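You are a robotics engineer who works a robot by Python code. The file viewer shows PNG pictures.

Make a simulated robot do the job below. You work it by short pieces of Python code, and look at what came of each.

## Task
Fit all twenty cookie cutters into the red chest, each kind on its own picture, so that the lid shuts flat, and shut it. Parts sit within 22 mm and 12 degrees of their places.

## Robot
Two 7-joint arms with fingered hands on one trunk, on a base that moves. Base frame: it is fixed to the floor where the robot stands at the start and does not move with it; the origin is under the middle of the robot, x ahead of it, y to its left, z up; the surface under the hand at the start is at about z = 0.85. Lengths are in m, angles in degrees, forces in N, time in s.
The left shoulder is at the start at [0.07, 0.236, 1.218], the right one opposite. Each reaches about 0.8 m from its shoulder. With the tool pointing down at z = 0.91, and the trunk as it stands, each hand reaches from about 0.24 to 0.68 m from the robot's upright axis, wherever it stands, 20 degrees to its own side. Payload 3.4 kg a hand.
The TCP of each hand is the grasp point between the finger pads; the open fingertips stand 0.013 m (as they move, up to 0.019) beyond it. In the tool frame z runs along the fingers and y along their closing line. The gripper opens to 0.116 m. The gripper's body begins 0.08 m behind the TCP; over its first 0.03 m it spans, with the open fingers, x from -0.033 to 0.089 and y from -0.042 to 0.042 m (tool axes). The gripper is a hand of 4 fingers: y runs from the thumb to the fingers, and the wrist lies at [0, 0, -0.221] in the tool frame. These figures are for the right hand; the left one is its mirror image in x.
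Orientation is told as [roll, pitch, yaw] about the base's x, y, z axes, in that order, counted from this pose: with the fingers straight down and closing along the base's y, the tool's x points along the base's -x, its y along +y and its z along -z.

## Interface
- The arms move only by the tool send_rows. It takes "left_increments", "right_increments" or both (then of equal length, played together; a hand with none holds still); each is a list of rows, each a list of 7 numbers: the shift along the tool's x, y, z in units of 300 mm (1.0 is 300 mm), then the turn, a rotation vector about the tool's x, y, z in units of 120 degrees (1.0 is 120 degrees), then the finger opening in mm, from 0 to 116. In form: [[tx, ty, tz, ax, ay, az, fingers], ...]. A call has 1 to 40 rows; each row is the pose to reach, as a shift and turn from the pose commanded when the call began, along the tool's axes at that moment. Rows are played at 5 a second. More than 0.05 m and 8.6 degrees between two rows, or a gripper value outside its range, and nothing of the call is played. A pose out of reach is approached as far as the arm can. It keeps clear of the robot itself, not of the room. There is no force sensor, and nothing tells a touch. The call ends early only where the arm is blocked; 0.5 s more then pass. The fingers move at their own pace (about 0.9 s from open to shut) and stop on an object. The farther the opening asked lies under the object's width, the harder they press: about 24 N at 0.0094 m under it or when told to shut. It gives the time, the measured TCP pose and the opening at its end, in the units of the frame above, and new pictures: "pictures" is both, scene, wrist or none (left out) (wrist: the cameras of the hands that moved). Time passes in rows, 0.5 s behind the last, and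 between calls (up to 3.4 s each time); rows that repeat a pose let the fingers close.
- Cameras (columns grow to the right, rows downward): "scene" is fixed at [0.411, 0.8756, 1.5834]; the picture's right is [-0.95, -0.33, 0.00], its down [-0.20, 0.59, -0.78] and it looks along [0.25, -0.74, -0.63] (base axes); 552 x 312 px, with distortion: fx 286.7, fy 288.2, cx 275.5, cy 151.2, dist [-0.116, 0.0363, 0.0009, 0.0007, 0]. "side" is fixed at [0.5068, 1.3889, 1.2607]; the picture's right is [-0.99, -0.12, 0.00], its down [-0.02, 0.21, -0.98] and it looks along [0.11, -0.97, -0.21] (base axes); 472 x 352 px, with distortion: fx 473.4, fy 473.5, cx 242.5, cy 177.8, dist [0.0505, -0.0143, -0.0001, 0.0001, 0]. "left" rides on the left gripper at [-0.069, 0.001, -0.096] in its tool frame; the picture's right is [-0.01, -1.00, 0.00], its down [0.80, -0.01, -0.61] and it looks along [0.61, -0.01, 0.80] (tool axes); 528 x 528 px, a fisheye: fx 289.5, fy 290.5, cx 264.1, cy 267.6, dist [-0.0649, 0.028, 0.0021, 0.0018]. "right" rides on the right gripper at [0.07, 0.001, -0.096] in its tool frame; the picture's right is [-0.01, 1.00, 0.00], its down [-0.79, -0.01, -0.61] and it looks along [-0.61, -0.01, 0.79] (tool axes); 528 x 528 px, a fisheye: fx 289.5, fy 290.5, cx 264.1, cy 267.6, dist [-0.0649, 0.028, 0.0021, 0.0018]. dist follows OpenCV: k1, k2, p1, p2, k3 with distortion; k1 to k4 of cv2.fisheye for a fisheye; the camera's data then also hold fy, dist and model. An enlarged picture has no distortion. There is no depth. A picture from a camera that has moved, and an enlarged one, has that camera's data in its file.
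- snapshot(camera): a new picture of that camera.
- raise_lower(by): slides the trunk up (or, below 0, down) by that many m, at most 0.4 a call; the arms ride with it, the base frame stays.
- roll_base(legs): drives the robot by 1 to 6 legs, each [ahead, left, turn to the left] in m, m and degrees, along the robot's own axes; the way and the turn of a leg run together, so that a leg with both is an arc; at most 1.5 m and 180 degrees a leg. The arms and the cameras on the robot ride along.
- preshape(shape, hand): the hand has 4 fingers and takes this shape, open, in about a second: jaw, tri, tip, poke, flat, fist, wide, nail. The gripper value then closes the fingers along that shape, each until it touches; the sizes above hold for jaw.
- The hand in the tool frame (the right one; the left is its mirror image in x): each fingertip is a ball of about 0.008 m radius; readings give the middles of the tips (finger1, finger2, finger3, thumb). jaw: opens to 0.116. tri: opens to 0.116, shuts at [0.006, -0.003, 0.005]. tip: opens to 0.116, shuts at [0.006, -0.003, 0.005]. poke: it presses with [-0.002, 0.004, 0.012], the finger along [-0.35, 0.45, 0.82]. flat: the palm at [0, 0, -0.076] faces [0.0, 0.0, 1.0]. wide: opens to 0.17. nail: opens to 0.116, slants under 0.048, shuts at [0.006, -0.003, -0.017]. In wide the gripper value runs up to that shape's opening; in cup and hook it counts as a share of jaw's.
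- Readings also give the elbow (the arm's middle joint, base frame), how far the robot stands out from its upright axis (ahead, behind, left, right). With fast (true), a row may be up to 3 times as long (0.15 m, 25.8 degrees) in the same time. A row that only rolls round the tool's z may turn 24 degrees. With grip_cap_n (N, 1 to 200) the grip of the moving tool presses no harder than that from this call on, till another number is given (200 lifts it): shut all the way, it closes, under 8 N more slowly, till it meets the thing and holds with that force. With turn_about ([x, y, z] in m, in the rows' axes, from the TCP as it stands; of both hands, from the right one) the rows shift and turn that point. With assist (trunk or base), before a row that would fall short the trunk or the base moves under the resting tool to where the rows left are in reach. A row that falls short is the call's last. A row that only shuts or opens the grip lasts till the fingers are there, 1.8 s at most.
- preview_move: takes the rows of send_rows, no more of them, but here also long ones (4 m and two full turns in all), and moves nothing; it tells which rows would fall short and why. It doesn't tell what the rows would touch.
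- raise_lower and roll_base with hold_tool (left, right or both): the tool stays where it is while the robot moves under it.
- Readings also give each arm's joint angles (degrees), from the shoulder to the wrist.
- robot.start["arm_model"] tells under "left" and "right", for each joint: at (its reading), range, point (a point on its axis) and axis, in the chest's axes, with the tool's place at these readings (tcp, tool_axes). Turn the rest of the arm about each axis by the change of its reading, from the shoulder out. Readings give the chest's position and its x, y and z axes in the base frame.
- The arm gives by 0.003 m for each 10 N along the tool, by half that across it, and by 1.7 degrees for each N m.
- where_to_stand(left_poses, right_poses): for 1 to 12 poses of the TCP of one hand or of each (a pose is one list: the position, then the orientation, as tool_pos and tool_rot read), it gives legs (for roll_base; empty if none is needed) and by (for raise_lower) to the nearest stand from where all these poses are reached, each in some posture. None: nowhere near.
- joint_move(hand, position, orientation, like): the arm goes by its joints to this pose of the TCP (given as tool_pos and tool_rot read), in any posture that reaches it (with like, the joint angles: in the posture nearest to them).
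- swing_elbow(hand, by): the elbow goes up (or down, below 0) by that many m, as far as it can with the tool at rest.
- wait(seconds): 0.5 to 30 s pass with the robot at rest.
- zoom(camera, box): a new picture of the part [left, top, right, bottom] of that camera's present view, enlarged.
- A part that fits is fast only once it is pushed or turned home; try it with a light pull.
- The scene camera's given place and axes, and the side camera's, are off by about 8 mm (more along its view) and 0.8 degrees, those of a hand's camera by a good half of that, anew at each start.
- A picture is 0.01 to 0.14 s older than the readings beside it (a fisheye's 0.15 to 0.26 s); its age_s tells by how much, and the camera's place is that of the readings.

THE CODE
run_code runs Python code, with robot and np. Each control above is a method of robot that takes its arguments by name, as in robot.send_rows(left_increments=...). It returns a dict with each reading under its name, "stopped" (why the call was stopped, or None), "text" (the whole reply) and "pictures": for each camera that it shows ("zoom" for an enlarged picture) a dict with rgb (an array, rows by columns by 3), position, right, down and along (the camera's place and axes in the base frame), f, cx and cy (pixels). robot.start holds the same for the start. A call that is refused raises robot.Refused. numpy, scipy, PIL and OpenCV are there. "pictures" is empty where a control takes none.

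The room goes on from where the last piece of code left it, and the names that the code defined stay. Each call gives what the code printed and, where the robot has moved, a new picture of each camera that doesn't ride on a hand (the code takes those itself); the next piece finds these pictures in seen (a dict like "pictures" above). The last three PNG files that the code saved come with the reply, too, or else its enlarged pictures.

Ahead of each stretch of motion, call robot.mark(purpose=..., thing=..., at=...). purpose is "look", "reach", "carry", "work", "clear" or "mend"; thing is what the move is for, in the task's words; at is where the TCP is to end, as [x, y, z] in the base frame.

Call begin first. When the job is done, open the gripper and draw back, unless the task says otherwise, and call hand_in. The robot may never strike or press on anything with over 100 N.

Request:
begin()

```text
The code runs in /workdir/runs/start0.
time_s: 0.0
left_tool_pos: [0.414, 0.2332, 1.1791]
left_tool_rot: [-0.1, 0.1, 0.0]
left_finger_gap: 0.1159
left_shape: jaw
left_fingertips: [[-0.0191, 0.0659, 0.0049], [0.0191, 0.0658, 0.0046], [0.0185, -0.0663, 0.0048], [-0.019, -0.0657, 0.0052]]
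left_joint angles: [-21.3, 135.2, 40.0, 108.1, -47.7, 86.0, -49.2]
left_elbow: [0.1649, 0.4166, 1.4048]
right_tool_pos: [0.5405, -0.1797, 1.1603]
right_tool_rot: [0.0, -0.1, 0.0]
right_finger_gap: 0.1159
right_shape: jaw
right_fingertips: [[0.0182, 0.0668, 0.0052], [-0.0185, 0.0667, 0.0065], [-0.0192, -0.0665, 0.0053], [0.0196, -0.0662, 0.0046]]
right_joint angles: [95.6, 29.9, -67.8, 73.3, -92.7, 115.3, 133.7]
right_elbow: [0.3184, -0.3483, 1.2549]
trunk travel left (down, up): [-0.725, 0.215]
robot x, y, heading: [0.0008, 0.0001, -0.1]
stands out: [0.591, 0.263, 0.494, 0.424]
chest position: [0.0045, 0.001, 1.2177]
chest axes: [[1.0, 0.0, -0.0028], [0.0, 1.0, -0.0003], [0.0028, 0.0003, 1.0]]
at 0 s; pictures: scene, side
```

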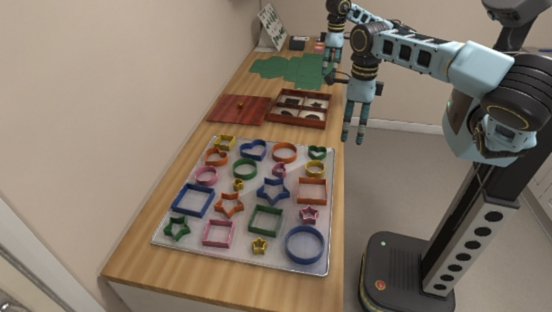

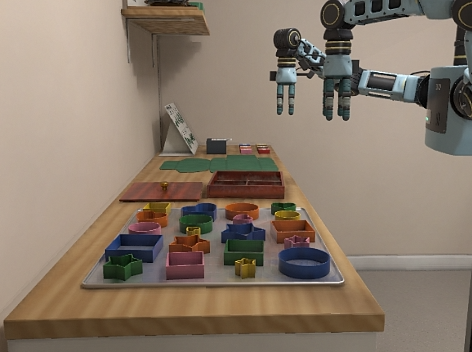

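```python
from PIL import Image
import json
print(robot.start.keys())
print(robot.start['arm_model'])
def save(p,name,s=1):
    im=Image.fromarray(np.asarray(p['rgb']).astype(np.uint8))
    if s!=1: im=im.resize((int(im.width*s),int(im.height*s)),Image.LANCZOS)
    im.save(name)
r=robot.zoom(camera='scene',box=[140,120,350,290]); z1=r['pictures']['zoom']; print({k:v for k,v in z1.items() if k!='rgb'}, z1['rgb'].shape); save(z1,'z1.png')
r=robot.zoom(camera='scene',box=[195,75,345,140]); z2=r['pictures']['zoom']; save(z2,'z2.png')
```

```text
dict_keys(['stopped', 'text', 'time_s', 'left_tool_pos', 'left_tool_rot', 'left_finger_gap', 'left_shape', 'left_fingertips', 'left_joint angles', 'left_elbow', 'right_tool_pos', 'right_tool_rot', 'right_finger_gap', 'right_shape', 'right_fingertips', 'right_joint angles', 'right_elbow', 'trunk travel left (down, up)', 'robot x, y, heading', 'stands out', 'chest position', 'chest axes', 'pictures', 'arm_model'])
{'left': {'at': [-21.33, 135.19, 40.04, 108.06, -47.66, 86.02, -49.17], 'range': [[-66.0, 170.0], [-23.0, 147.0], [-147.0, 147.0], [2.0, 144.0], [-164.0, 164.0], [-115.0, 115.0], [-172.0, 172.0]], 'point': [[0.0666, 0.1688, 0.0003], [0.0666, 0.2357, 0.0003], [0.0876, 0.2936, 0.0546], [0.1618, 0.4154, 0.1855], [0.2499, 0.3672, 0.1985], [0.4057, 0.2325, 0.1848], [0.406, 0.2326, 0.1298]], 'axis': [[0.0, -1.0, -0.0003], [0.9326, 0.0001, -0.361], [-0.2561, -0.7046, -0.6618], [0.4051, 0.5433, -0.7353], [-0.7551, 0.6523, 0.066], [0.6539, 0.7566, 0.0033], [-0.0047, -0.0003, 1.0]], 'slides': [False, False, False, False, False, False, False], 'tcp': [0.4068, 0.2326, -0.0366], 'tool_axes': [[-1.0, 0.0001, -0.0047], [0.0001, 1.0, 0.0003], [0.0047, 0.0003, -1.0]]}, 'right': {'at': [95.64, 29.92, -67.76, 73.27, -92.66, 115.27, 133.73], 'range':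 [[-66.0, 170.0], [-23.0, 147.0], [-147.0, 147.0], [2.0, 144.0], [-164.0, 164.0], [-115.0, 115.0], [-172.0, 172.0]], 'point': [[0.0666, -0.1695, 0.0002], [0.0666, -0.2364, 0.0002], [0.1373, -0.2774, 0.0074], [0.3145, -0.3499, 0.0363], [0.3979, -0.3095, 0.077], [0.5324, -0.1807, 0.1659], [0.5327, -0.1806, 0.1109]], 'axis': [[0.0, -1.0, -0.0003], [0.101, 0.0003, -0.9949], [0.8623, -0.4989, 0.0874], [-0.2814, -0.3283, 0.9017], [0.6516, 0.6245, 0.4307], [-0.6907, 0.7232, -0.0038], [0.0057, 0.0002, -1.0]], 'slides': [False, False, False, False, False, False, False], 'tcp': [0.5337, -0.1806, -0.0555], 'tool_axes': [[-1.0, 0.0008, -0.0057], [0.0008, 1.0, 0.0002], [0.0057, 0.0002, -1.0]]}}
{'position': array([0.411 , 0.8756, 1.5834]), 'right': array([-0.9454, -0.3258,  0.    ]), 'down': array([-0.2043,  0.593 , -0.7789]), 'along': array([ 0.2537, -0.7364, -0.6272]), 'f': 509.4, 'cx': 334.3, 'cy': 56.7, 'age_s': 0.059} (315, 552, 3)
at 0 s; pictures: z1.png, z2.png
```

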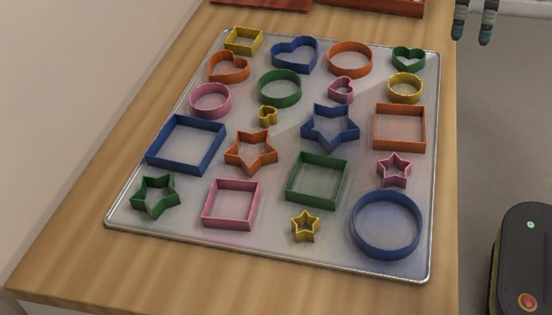

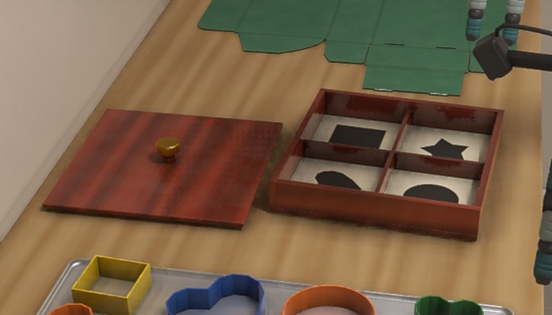

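```python
for c in ['left','right']:
    r=robot.snapshot(camera=c); p=r['pictures'][c]; globals()['p0_'+c]=p
    print({k:v for k,v in p.items() if k!='rgb'}); save(p,c+'.png',2)
r=robot.zoom(camera='side',box=[70,150,360,300]); z3=r['pictures']['zoom']; save(z3,'z3.png',2)
print({k:v for k,v in robot.start['pictures']['scene'].items() if k!='rgb'})
```

```text
{'position': array([0.4815, 0.2344, 1.2754]), 'right': array([ 8.3e-03, -1.0e+00,  3.0e-04]), 'down': array([-0.7941, -0.0064,  0.6078]), 'along': array([-0.6078, -0.0053, -0.7941]), 'f': 289.5, 'cx': 264.1, 'cy': 267.6, 'fy': 290.5, 'dist': array([-0.0649,  0.028 ,  0.0021,  0.0018]), 'model': 'fisheye', 'age_s': 0.228}
{'position': array([ 0.4703, -0.179 ,  1.2547]), 'right': array([ 0.0087,  1.    , -0.0017]), 'down': array([ 0.795 , -0.0059,  0.6065]), 'along': array([ 0.6064, -0.0066, -0.7951]), 'f': 289.5, 'cx': 264.1, 'cy': 267.6, 'fy': 290.5, 'dist': array([-0.0649,  0.028 ,  0.0021,  0.0018]), 'model': 'fisheye', 'age_s': 0.167}
{'position': array([0.411 , 0.8756, 1.5834]), 'right': array([-0.9454, -0.3258,  0.    ]), 'down': array([-0.2043,  0.593 , -0.7789]), 'along': array([ 0.2537, -0.7364, -0.6272]), 'f': 286.7, 'cx': 275.5, 'cy': 151.2, 'fy': 288.2, 'dist': array([-0.116 ,  0.0363,  0.0009,  0.0007,  0.    ]), 'model': 'radial', 'age_s': 0.059}
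at 0 s; pictures: left.png, right.png, z3.png
```

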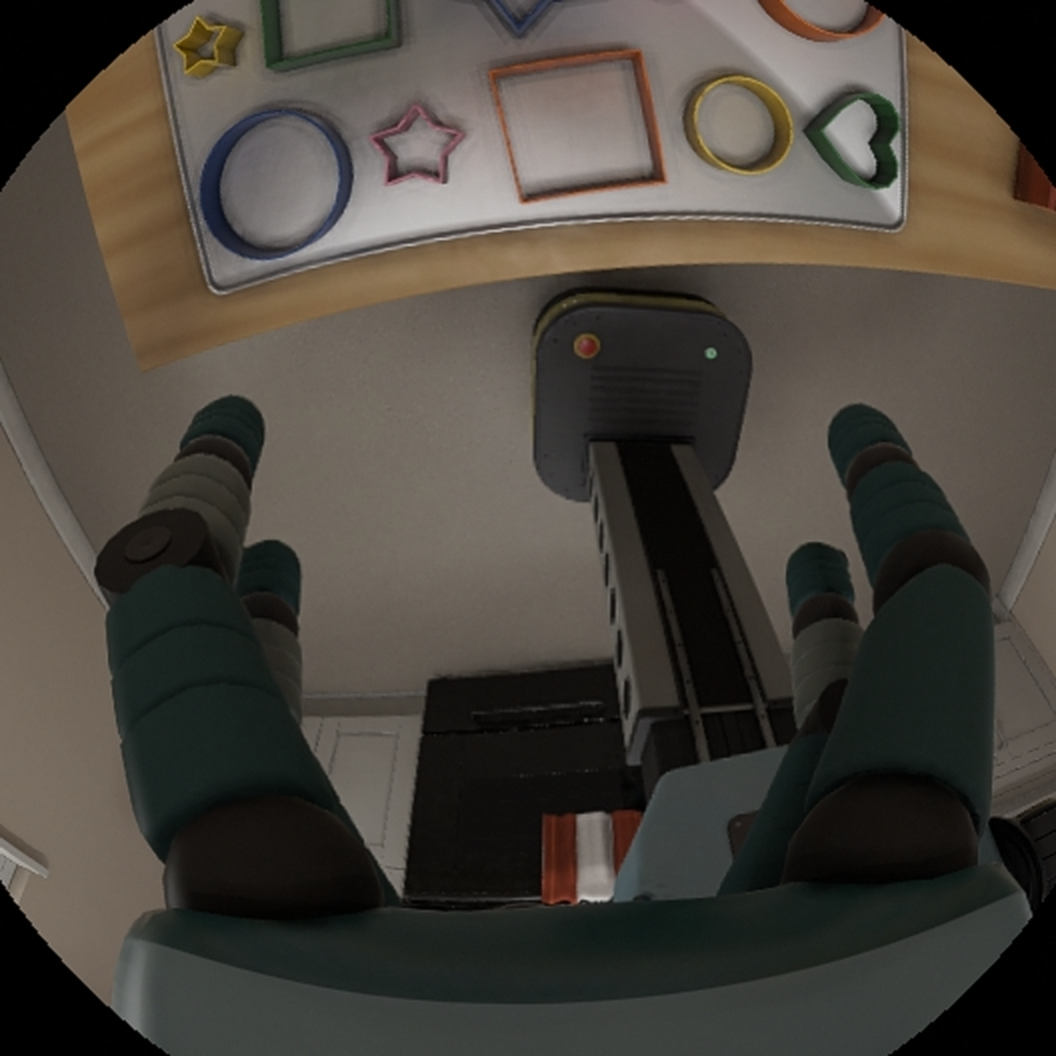

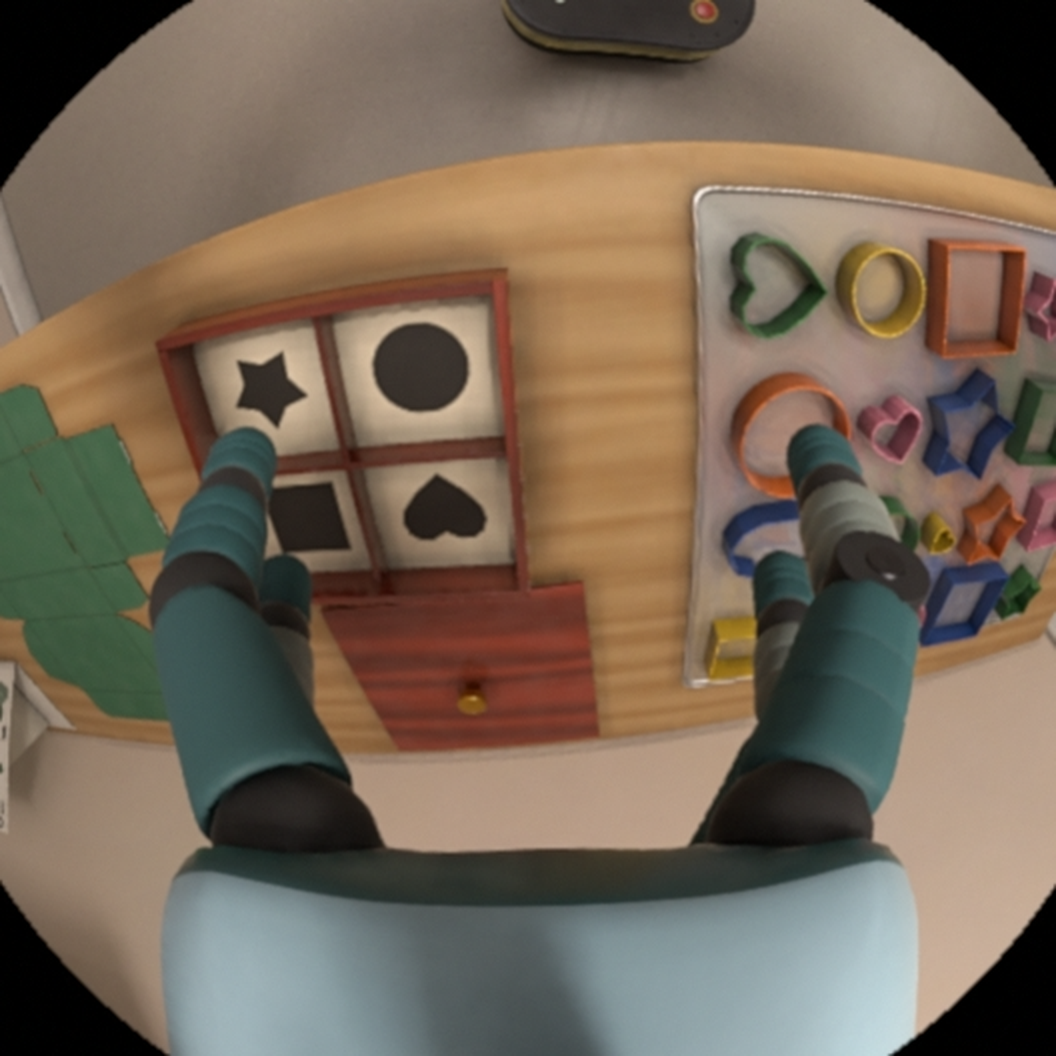

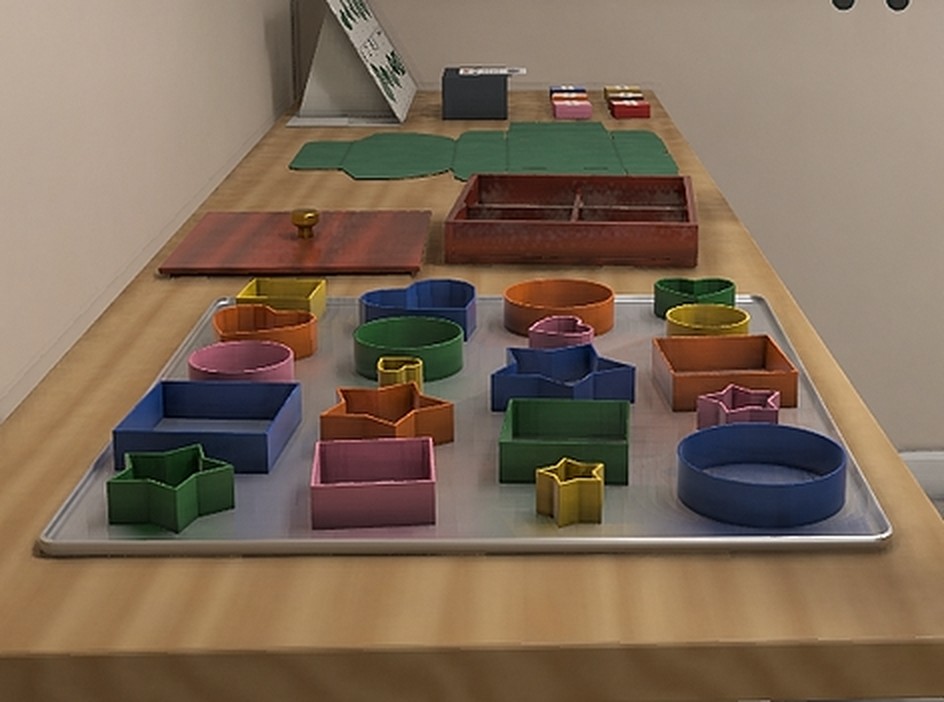

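```python
import cv2, pickle
from scipy.spatial.transform import Rotation as Rot
from scipy.optimize import least_squares
def Z(cam,box):
    return robot.zoom(camera=cam,box=list(box))['pictures']['zoom']
def info(p): return {k:v for k,v in p.items() if k!='rgb'}
zr=Z('right',[70,120,280,310]); print(info(zr),zr['rgb'].shape); save(zr,'a.png',2)
zr2=Z('right',[330,80,528,350]); print(info(zr2),zr2['rgb'].shape); save(zr2,'b.png',2)
zl=Z('left',[230,0,460,130]); print(info(zl),zl['rgb'].shape); save(zl,'c.png',2)
```

```text
{'position': array([ 0.4703, -0.179 ,  1.2547]), 'right': array([ 0.0087,  1.    , -0.0017]), 'down': array([ 0.795 , -0.0059,  0.6065]), 'along': array([ 0.6064, -0.0066, -0.7951]), 'f': 526.0, 'cx': 495.4, 'cy': 404.1, 'age_s': 0.167} (528, 528, 3)
{'position': array([ 0.4703, -0.179 ,  1.2547]), 'right': array([ 0.0087,  1.    , -0.0017]), 'down': array([ 0.795 , -0.0059,  0.6065]), 'along': array([ 0.6064, -0.0066, -0.7951]), 'f': 203.5, 'cx': 91.3, 'cy': 436.2, 'age_s': 0.167} (528, 528, 3)
{'position': array([0.4815, 0.2344, 1.2754]), 'right': array([ 8.3e-03, -1.0e+00,  3.0e-04]), 'down': array([-0.7941, -0.0064,  0.6078]), 'along': array([-0.6078, -0.0053, -0.7941]), 'f': 227.0, 'cx': 40.9, 'cy': 486.6, 'age_s': 0.228} (528, 528, 3)
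at 0 s; pictures: a.png, b.png, c.png
```

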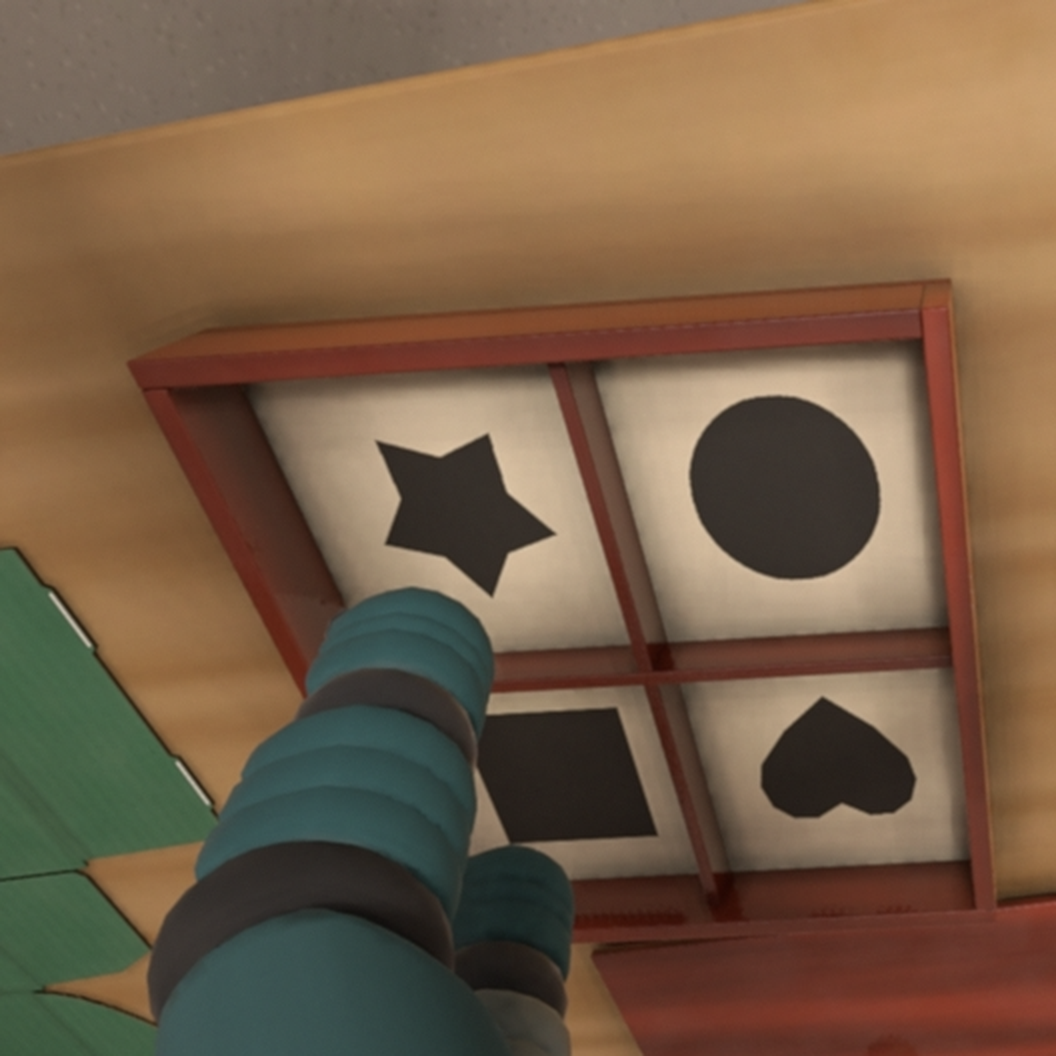

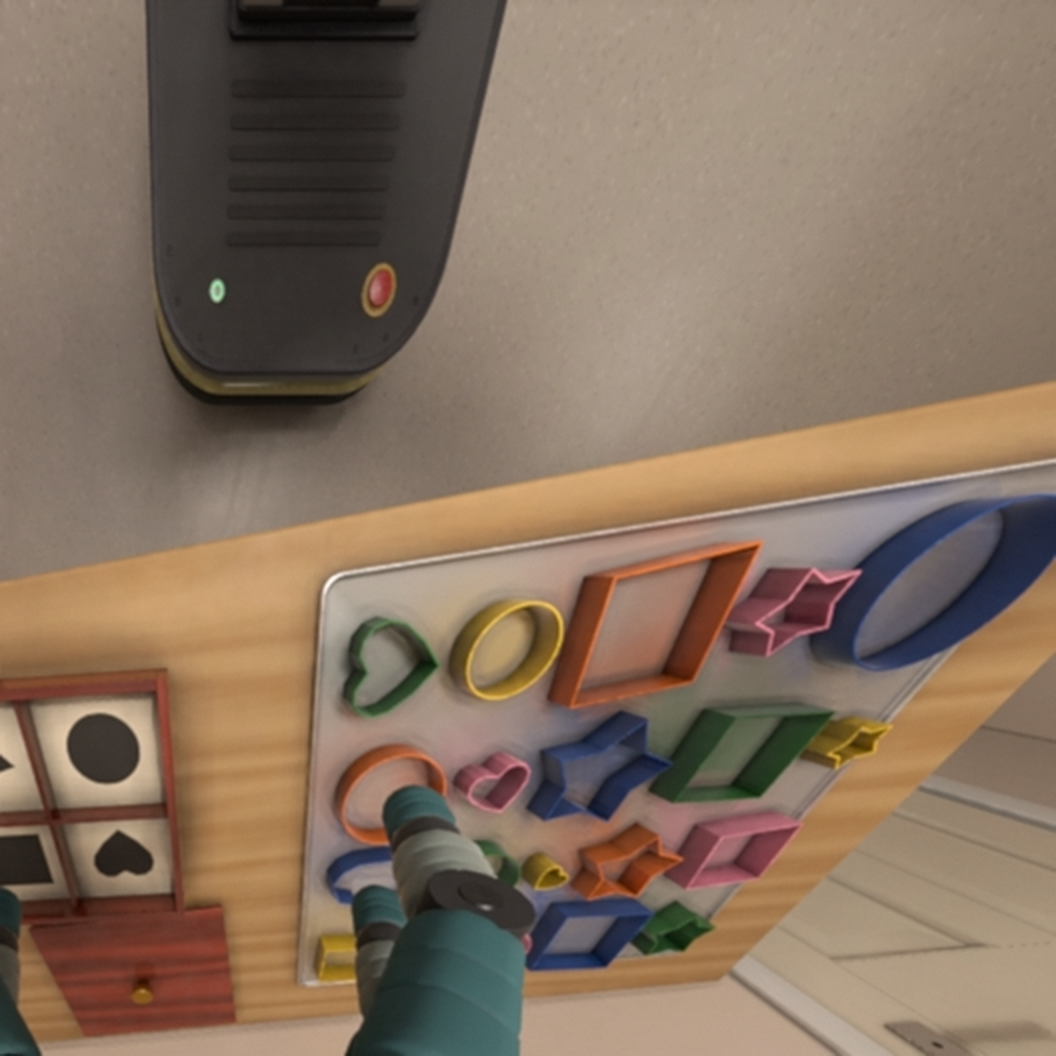

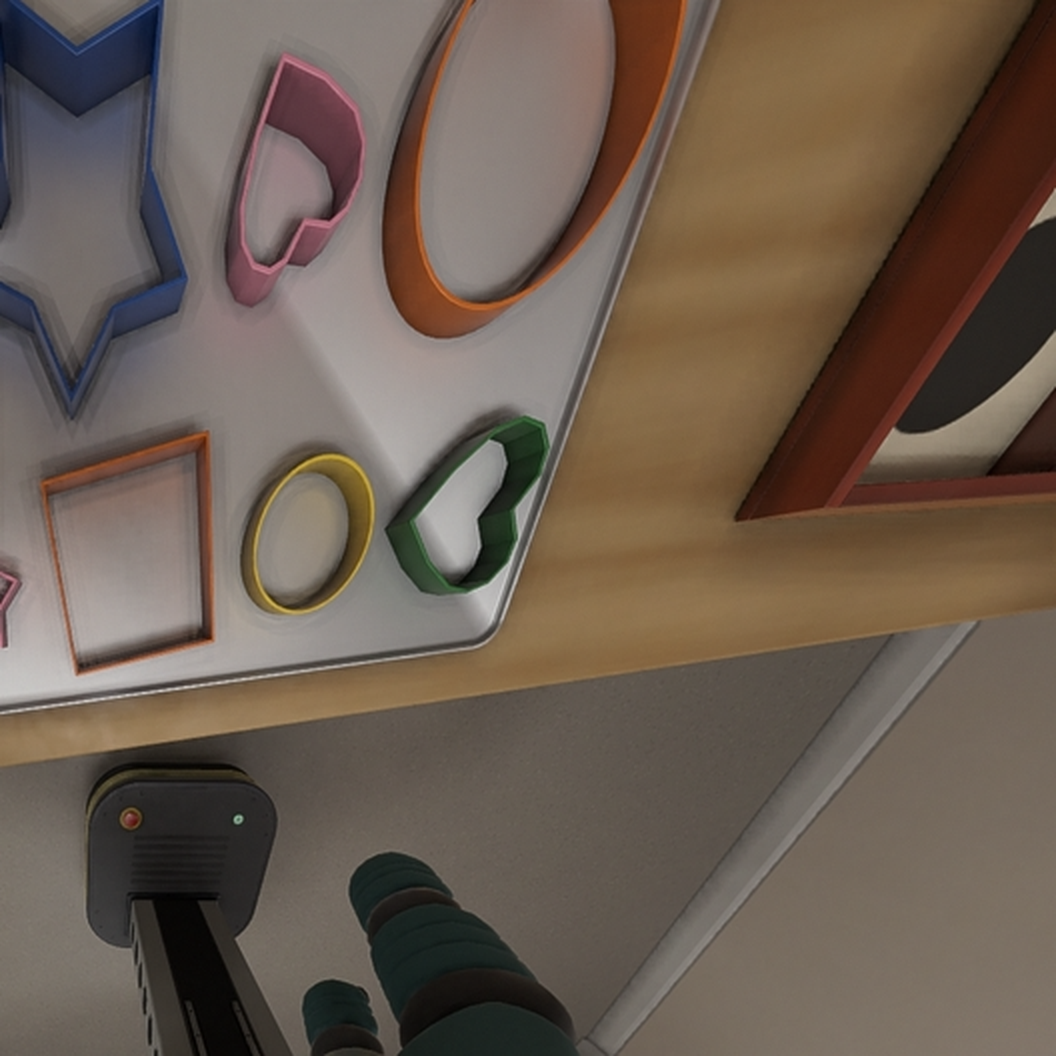

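```python
lib=r'''
import numpy as np, cv2, pickle
from PIL import Image
from scipy.spatial.transform import Rotation as Rot
from scipy.optimize import least_squares
def camR(p):
    M=np.array([p['right'],p['down'],p['along']],float)
    U,S,Vt=np.linalg.svd(M); return U@Vt
def proj(p,X):
    X=np.asarray(X,float); c=(X-np.asarray(p['position']))@camR(p).T
    x=c[...,0]/c[...,2]; y=c[...,1]/c[...,2]
    m=p.get('model'); fy=p.get('fy',p['f'])
    if m=='fisheye':
        rr=np.hypot(c[...,0],c[...,1])+1e-12; th=np.arctan2(rr,c[...,2]); k=p['dist']
        td=th*(1+k[0]*th**2+k[1]*th**4+k[2]*th**6+k[3]*th**8)
        x=c[...,0]/rr*td; y=c[...,1]/rr*td
    elif m=='radial':
        k1,k2,p1,p2,k3=p['dist']; r2=x*x+y*y; s=1+k1*r2+k2*r2**2+k3*r2**3
        x,y=x*s+2*p1*x*y+p2*(r2+2*x*x), y*s+p1*(r2+2*y*y)+2*p2*x*y
    return np.stack([p['f']*x+p['cx'],fy*y+p['cy']],-1)
def ray(p,uv):
    uv=np.asarray(uv,float); m=p.get('model'); fy=p.get('fy',p['f'])
    x=(uv[...,0]-p['cx'])/p['f']; y=(uv[...,1]-p['cy'])/fy
    if m=='fisheye':
        td=np.hypot(x,y)+1e-12; th=td.copy(); k=p['dist']
        for i in range(20): th=td/(1+k[0]*th**2+k[1]*th**4+k[2]*th**6+k[3]*th**8)
        d=np.stack([x/td*np.sin(th),y/td*np.sin(th),np.cos(th)],-1)
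    else:
        if m=='radial':
            k1,k2,p1,p2,k3=p['dist']; x0,y0=x.copy(),y.copy()
            for i in range(20):
                r2=x*x+y*y; s=1+k1*r2+k2*r2**2+k3*r2**3
                x,y=(x0-2*p1*x*y-p2*(r2+2*x*x))/s,(y0-p1*(r2+2*y*y)-2*p2*x*y)/s
        d=np.stack([x,y,np.ones_like(x)],-1); d/=np.linalg.norm(d,axis=-1,keepdims=True)
    return d@camR(p)
def onz(p,uv,z):
    d=ray(p,uv); o=np.asarray(p['position']); t=(z-o[2])/d[...,2]
    return o+d*t[...,None]
def ortho(ps,xr,yr,z,res=0.0005):
    # picture: up = +x, left = +y
    if isinstance(ps,dict): ps=[ps]
    xs=np.arange(xr[1],xr[0],-res); ys=np.arange(yr[1],yr[0],-res)
    G=np.stack([*np.meshgrid(xs,ys,indexing='ij')],-1); G=np.concatenate([G,np.full(G.shape[:2]+(1,),z)],-1)
    out=np.zeros(G.shape,np.uint8); best=np.zeros(G.shape[:2])
    for p in ps:
        uv=proj(p,G).astype(np.float32); h,w=p['rgb'].shape[:2]
        front=((G-p['position'])@np.asarray(p['along']))>0.01
        m=np.minimum(np.minimum(uv[...,0],w-1-uv[...,0]),np.minimum(uv[...,1],h-1-uv[...,1]))*front
        im=cv2.remap(np.ascontiguousarray(p['rgb']).astype(np.uint8),uv[...,0],uv[...,1],cv2.INTER_CUBIC)
        k=m>best; out[k]=im[k]; best[k]=m[k]
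    return out
def grid(im,xr,yr,res,step=0.05):
    im=im.copy()
    for x in np.arange(np.ceil(xr[0]/step)*step,xr[1],step):
        v=int(round((xr[1]-x)/res)); cv2.line(im,(0,v),(12,v),(255,255,255),1); cv2.putText(im,'%.2f'%x,(14,v+4),0,0.4,(255,255,255),1)
    for y in np.arange(np.ceil(yr[0]/step)*step,yr[1],step):
        u=int(round((yr[1]-y)/res)); cv2.line(im,(u,0),(u,12),(255,255,255),1); cv2.putText(im,'%.2f'%y,(u-14,24),0,0.4,(255,255,255),1)
    return im
def sv(im,name): Image.fromarray(im).save(name)
'''
open('lib.py','w').write(lib); exec(lib)
def tiles(cam,l,t,r,b,w,h,ov=0.15):
    out=[]
    nx=max(1,int(np.ceil((r-l-w)/(w*(1-ov))))+1); ny=max(1,int(np.ceil((b-t-h)/(h*(1-ov))))+1)
    for x in np.linspace(l,r-w,nx):
        for y in np.linspace(t,b-h,ny):
            out.append(Z(cam,[int(x),int(y),int(x)+w,int(y)+h]))
    return out
TS=tiles('scene',145,80,345,282,92,52)
print(len(TS),[round(p['f']) for p in TS])
xr=(0.25,0.9); yr=(-0.45,0.55); res=0.0007
sv(grid(ortho(TS,xr,yr,0.88,res),xr,yr,res),'a.png')
```

```text
15 [1646, 1658, 1654, 1638, 1583, 1695, 1705, 1700, 1688, 1638, 1699, 1709, 1705, 1692, 1646]
at 0 s; pictures: a.png
```

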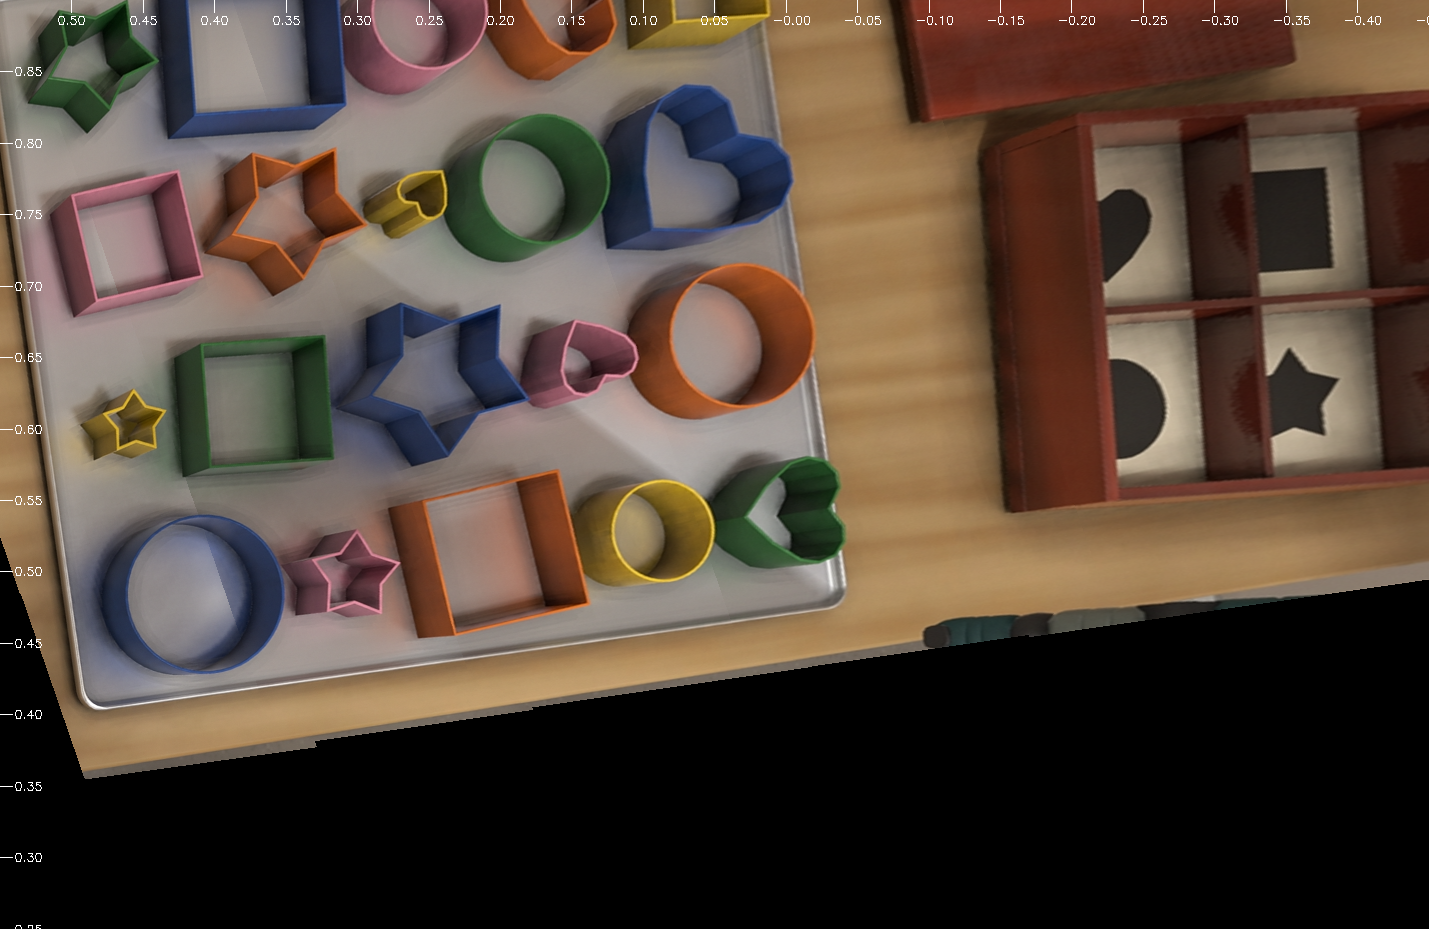

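```python
xr=(0.33,1.1); yr=(-0.52,0.58); res=0.0007
sv(grid(ortho(TS,xr,yr,0.88,res),xr,yr,res),'a.png')
TR=tiles('right',60,60,528,380,88,88)
TL=tiles('left',50,0,528,160,88,88)
print(len(TR),len(TL),[round(p['f']) for p in TR],[round(p['f']) for p in TL])
def ortho2(ps,*a,**k): return ortho(sorted(ps,key=lambda p:p['f']),*a,**k)
sv(grid(ortho(TR,xr,yr,0.88,res),xr,yr,res),'b.png')
sv(grid(ortho(TL,xr,yr,0.88,res),xr,yr,res),'c.png')
```

```text
35 14 [723, 902, 1051, 1121, 1001, 911, 1232, 1395, 1460, 1348, 1066, 1386, 1618, 1668, 1549, 1074, 1396, 1625, 1675, 1556, 923, 1245, 1416, 1479, 1370, 736, 925, 1076, 1146, 1026, 326, 586, 705, 764, 665] [335, 714, 574, 956, 704, 1124, 731, 1154, 607, 999, 319, 791, 416, 315]
at 0 s; pictures: a.png, b.png, c.png
```

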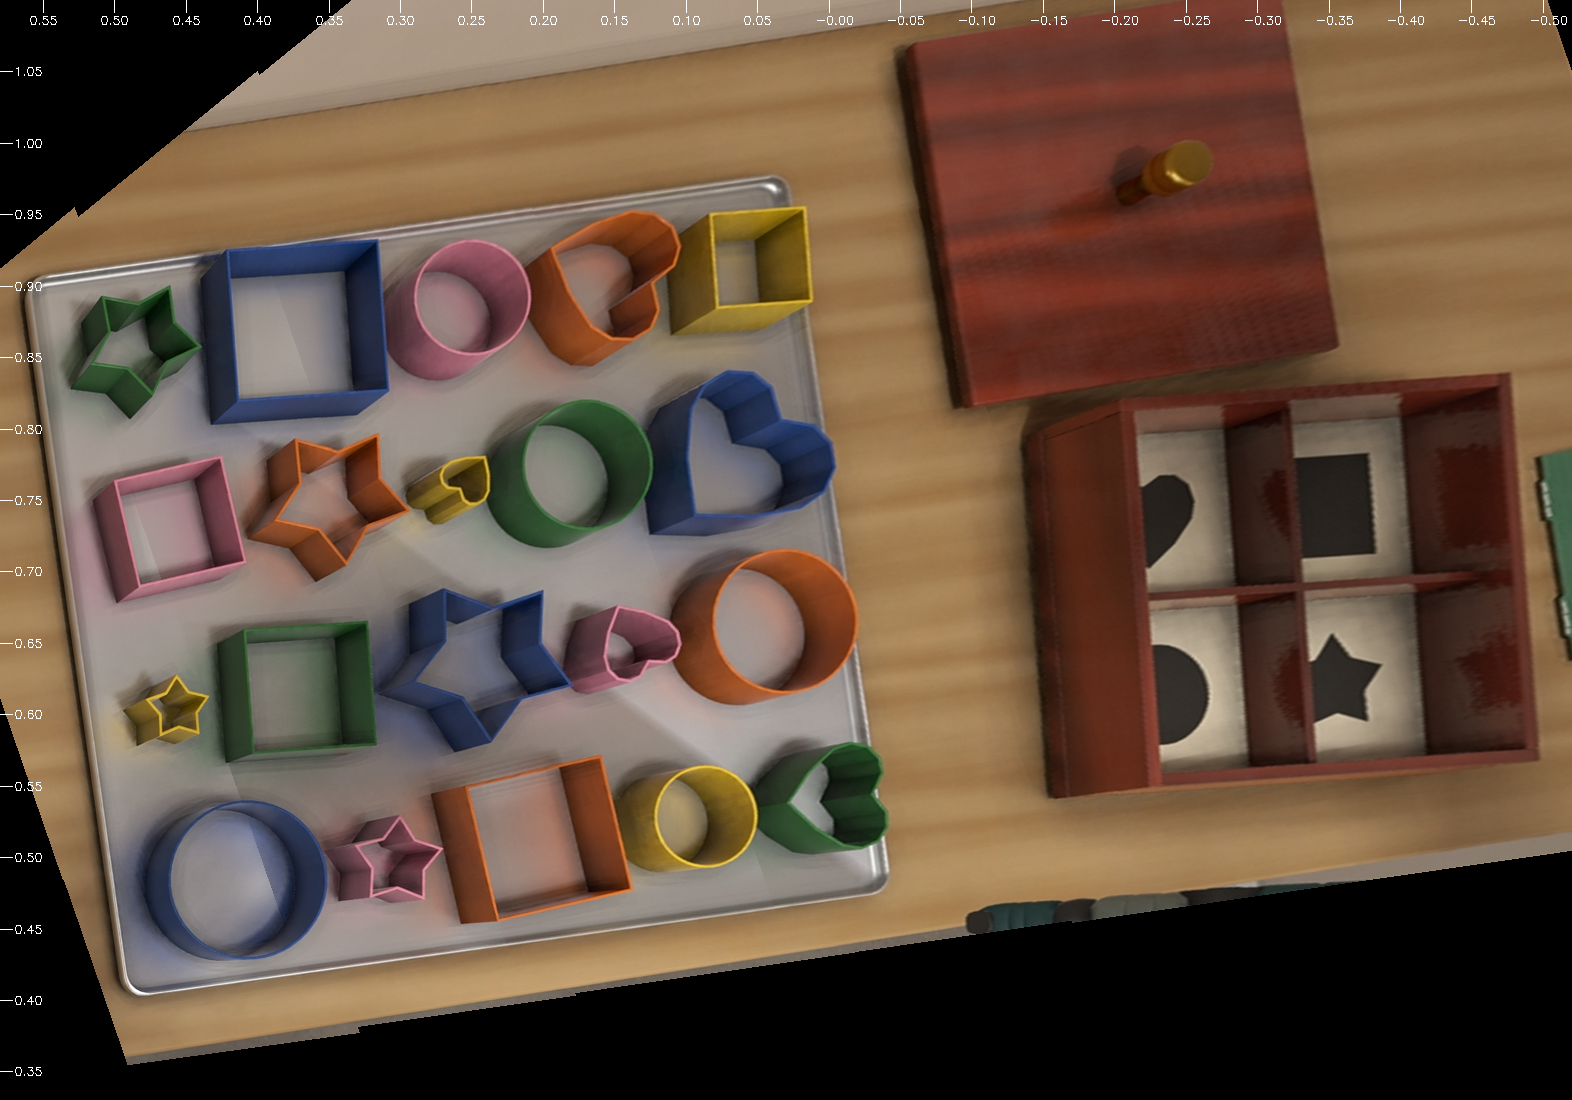

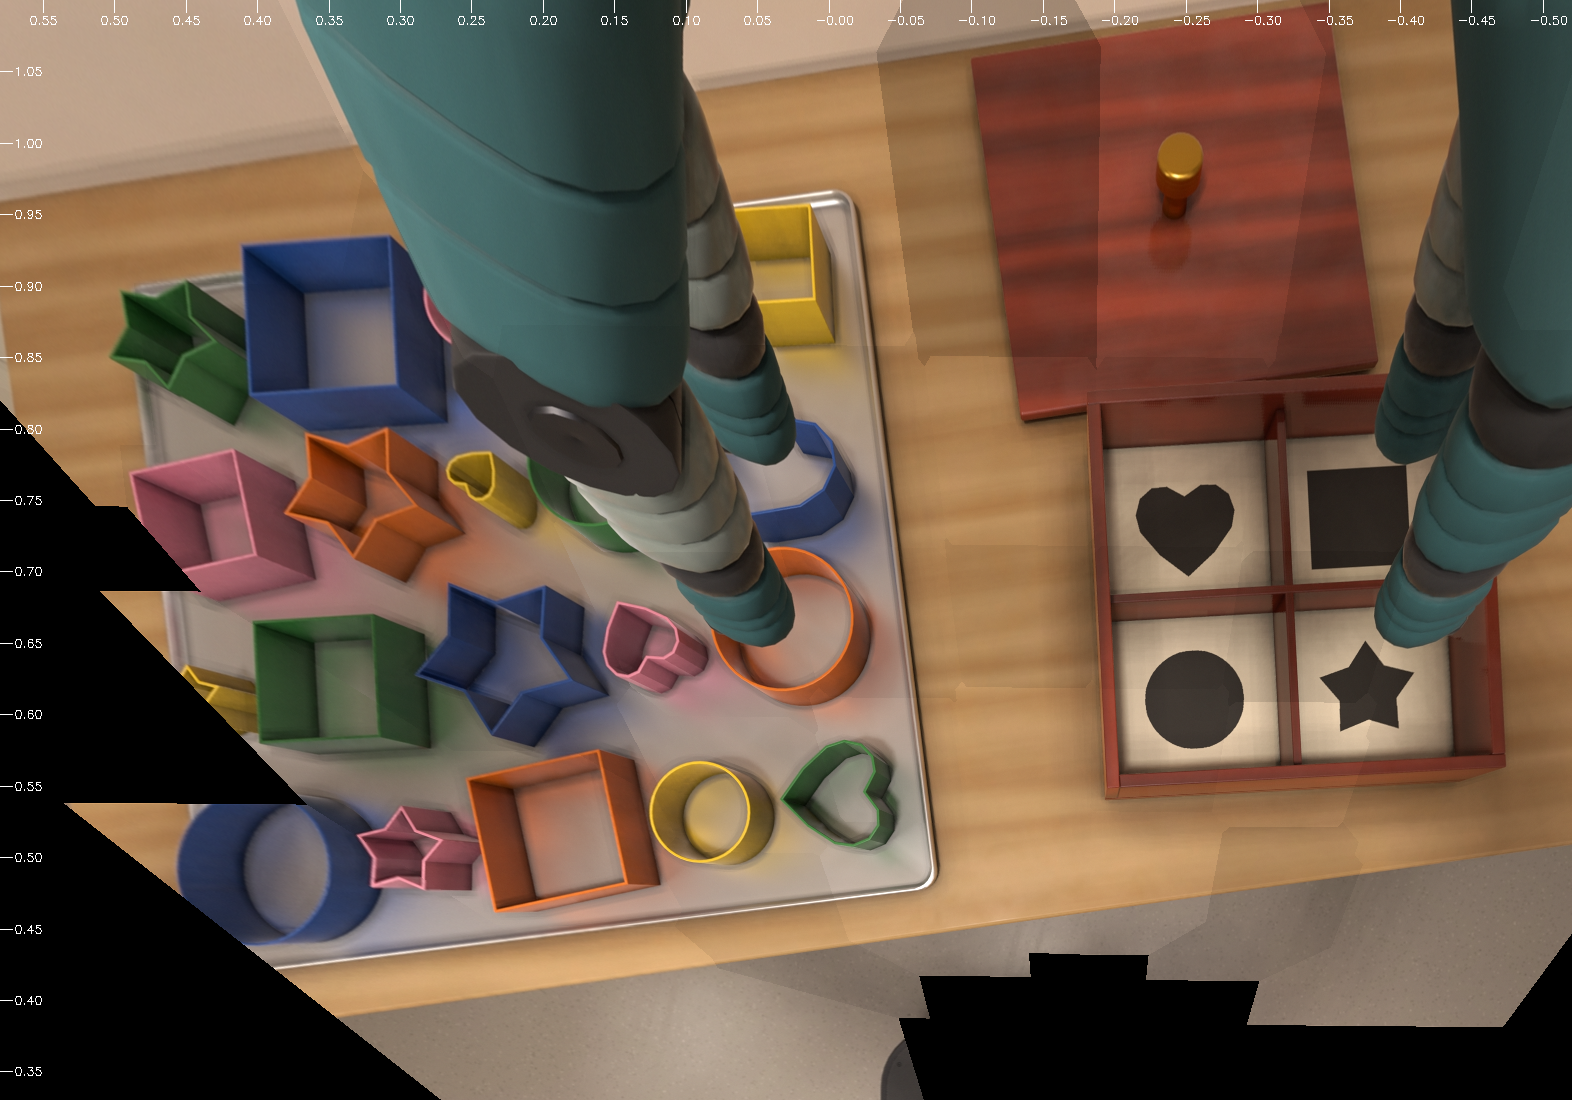

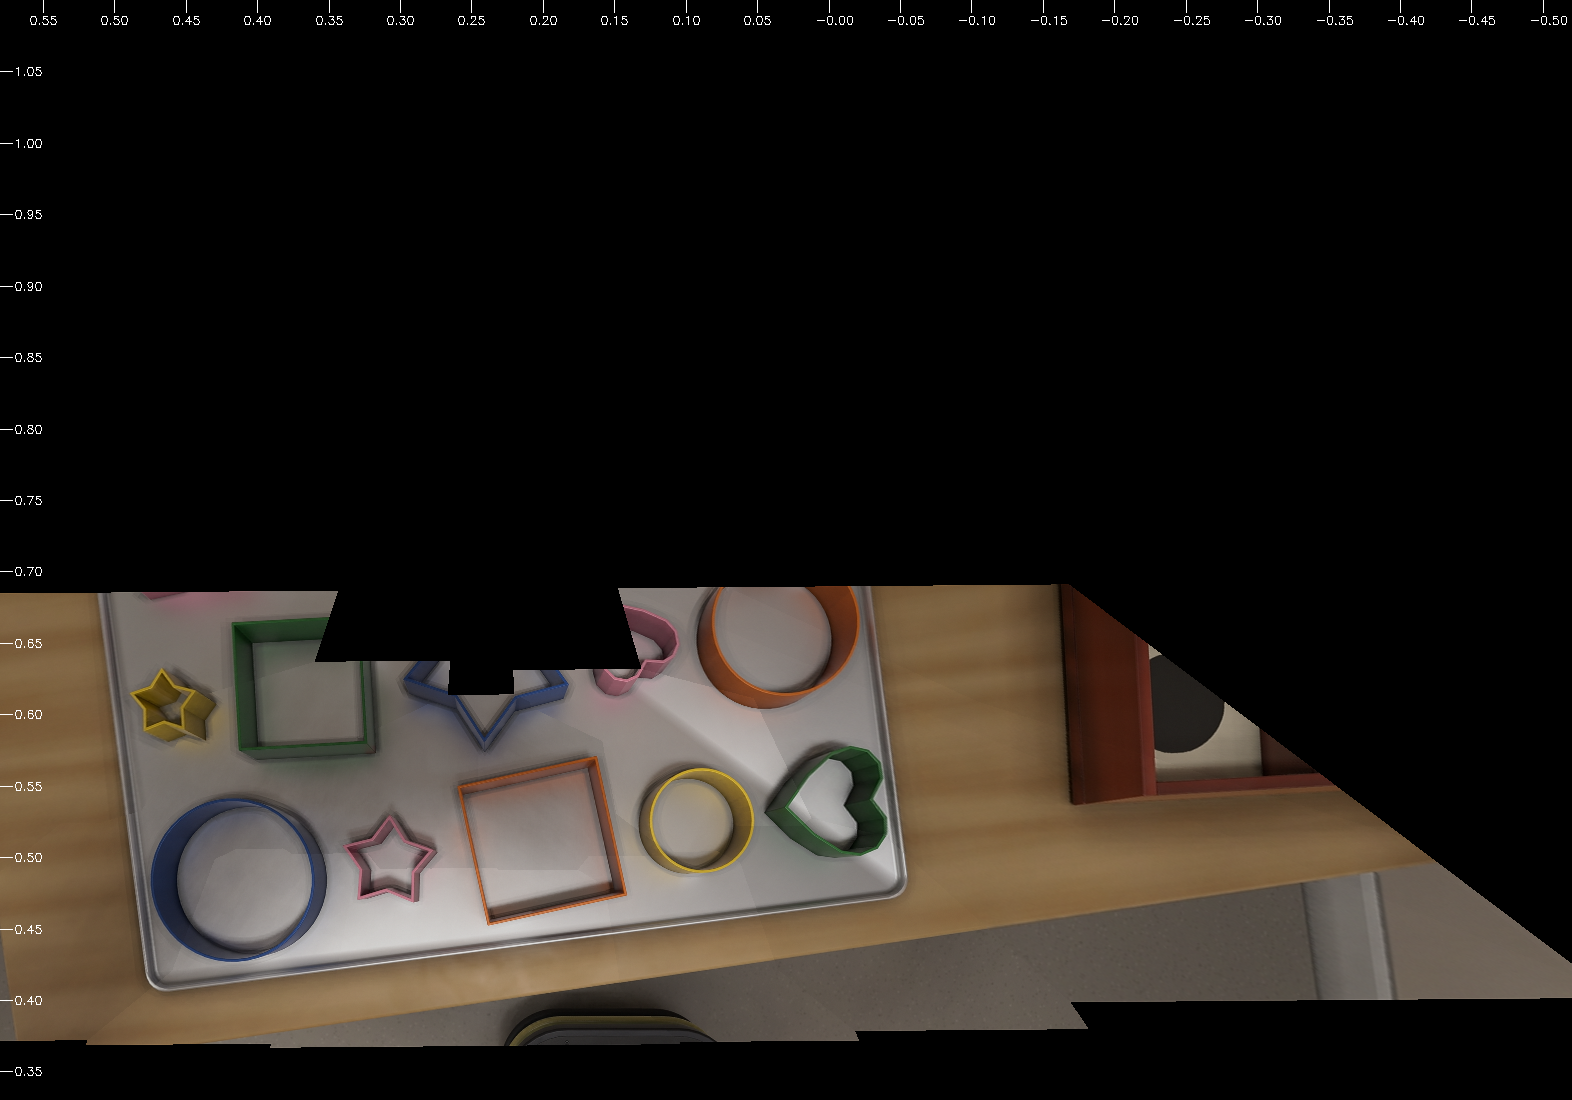

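```python
zb=Z('scene',[300,170,552,312]); save(zb,'a.png',2)
zs=Z('side',[260,0,472,352]); save(zs,'b.png',2)
TB=tiles('scene',330,200,480,312,92,52)
TLb=[Z('left',[250,130,390,270])]
TRb=[Z('right',[230,0,400,60]), zr2]
xr=(-0.4,0.5); yr=(-0.4,0.4); res=0.0015
ims=[grid(ortho(T,xr,yr,0.15,res),xr,yr,res,0.1) for T in (TB+[zb],TLb,[zr2])]
sv(np.hstack(ims),'c.png')
```

```text
at 0 s; pictures: a.png, b.png, c.png
```

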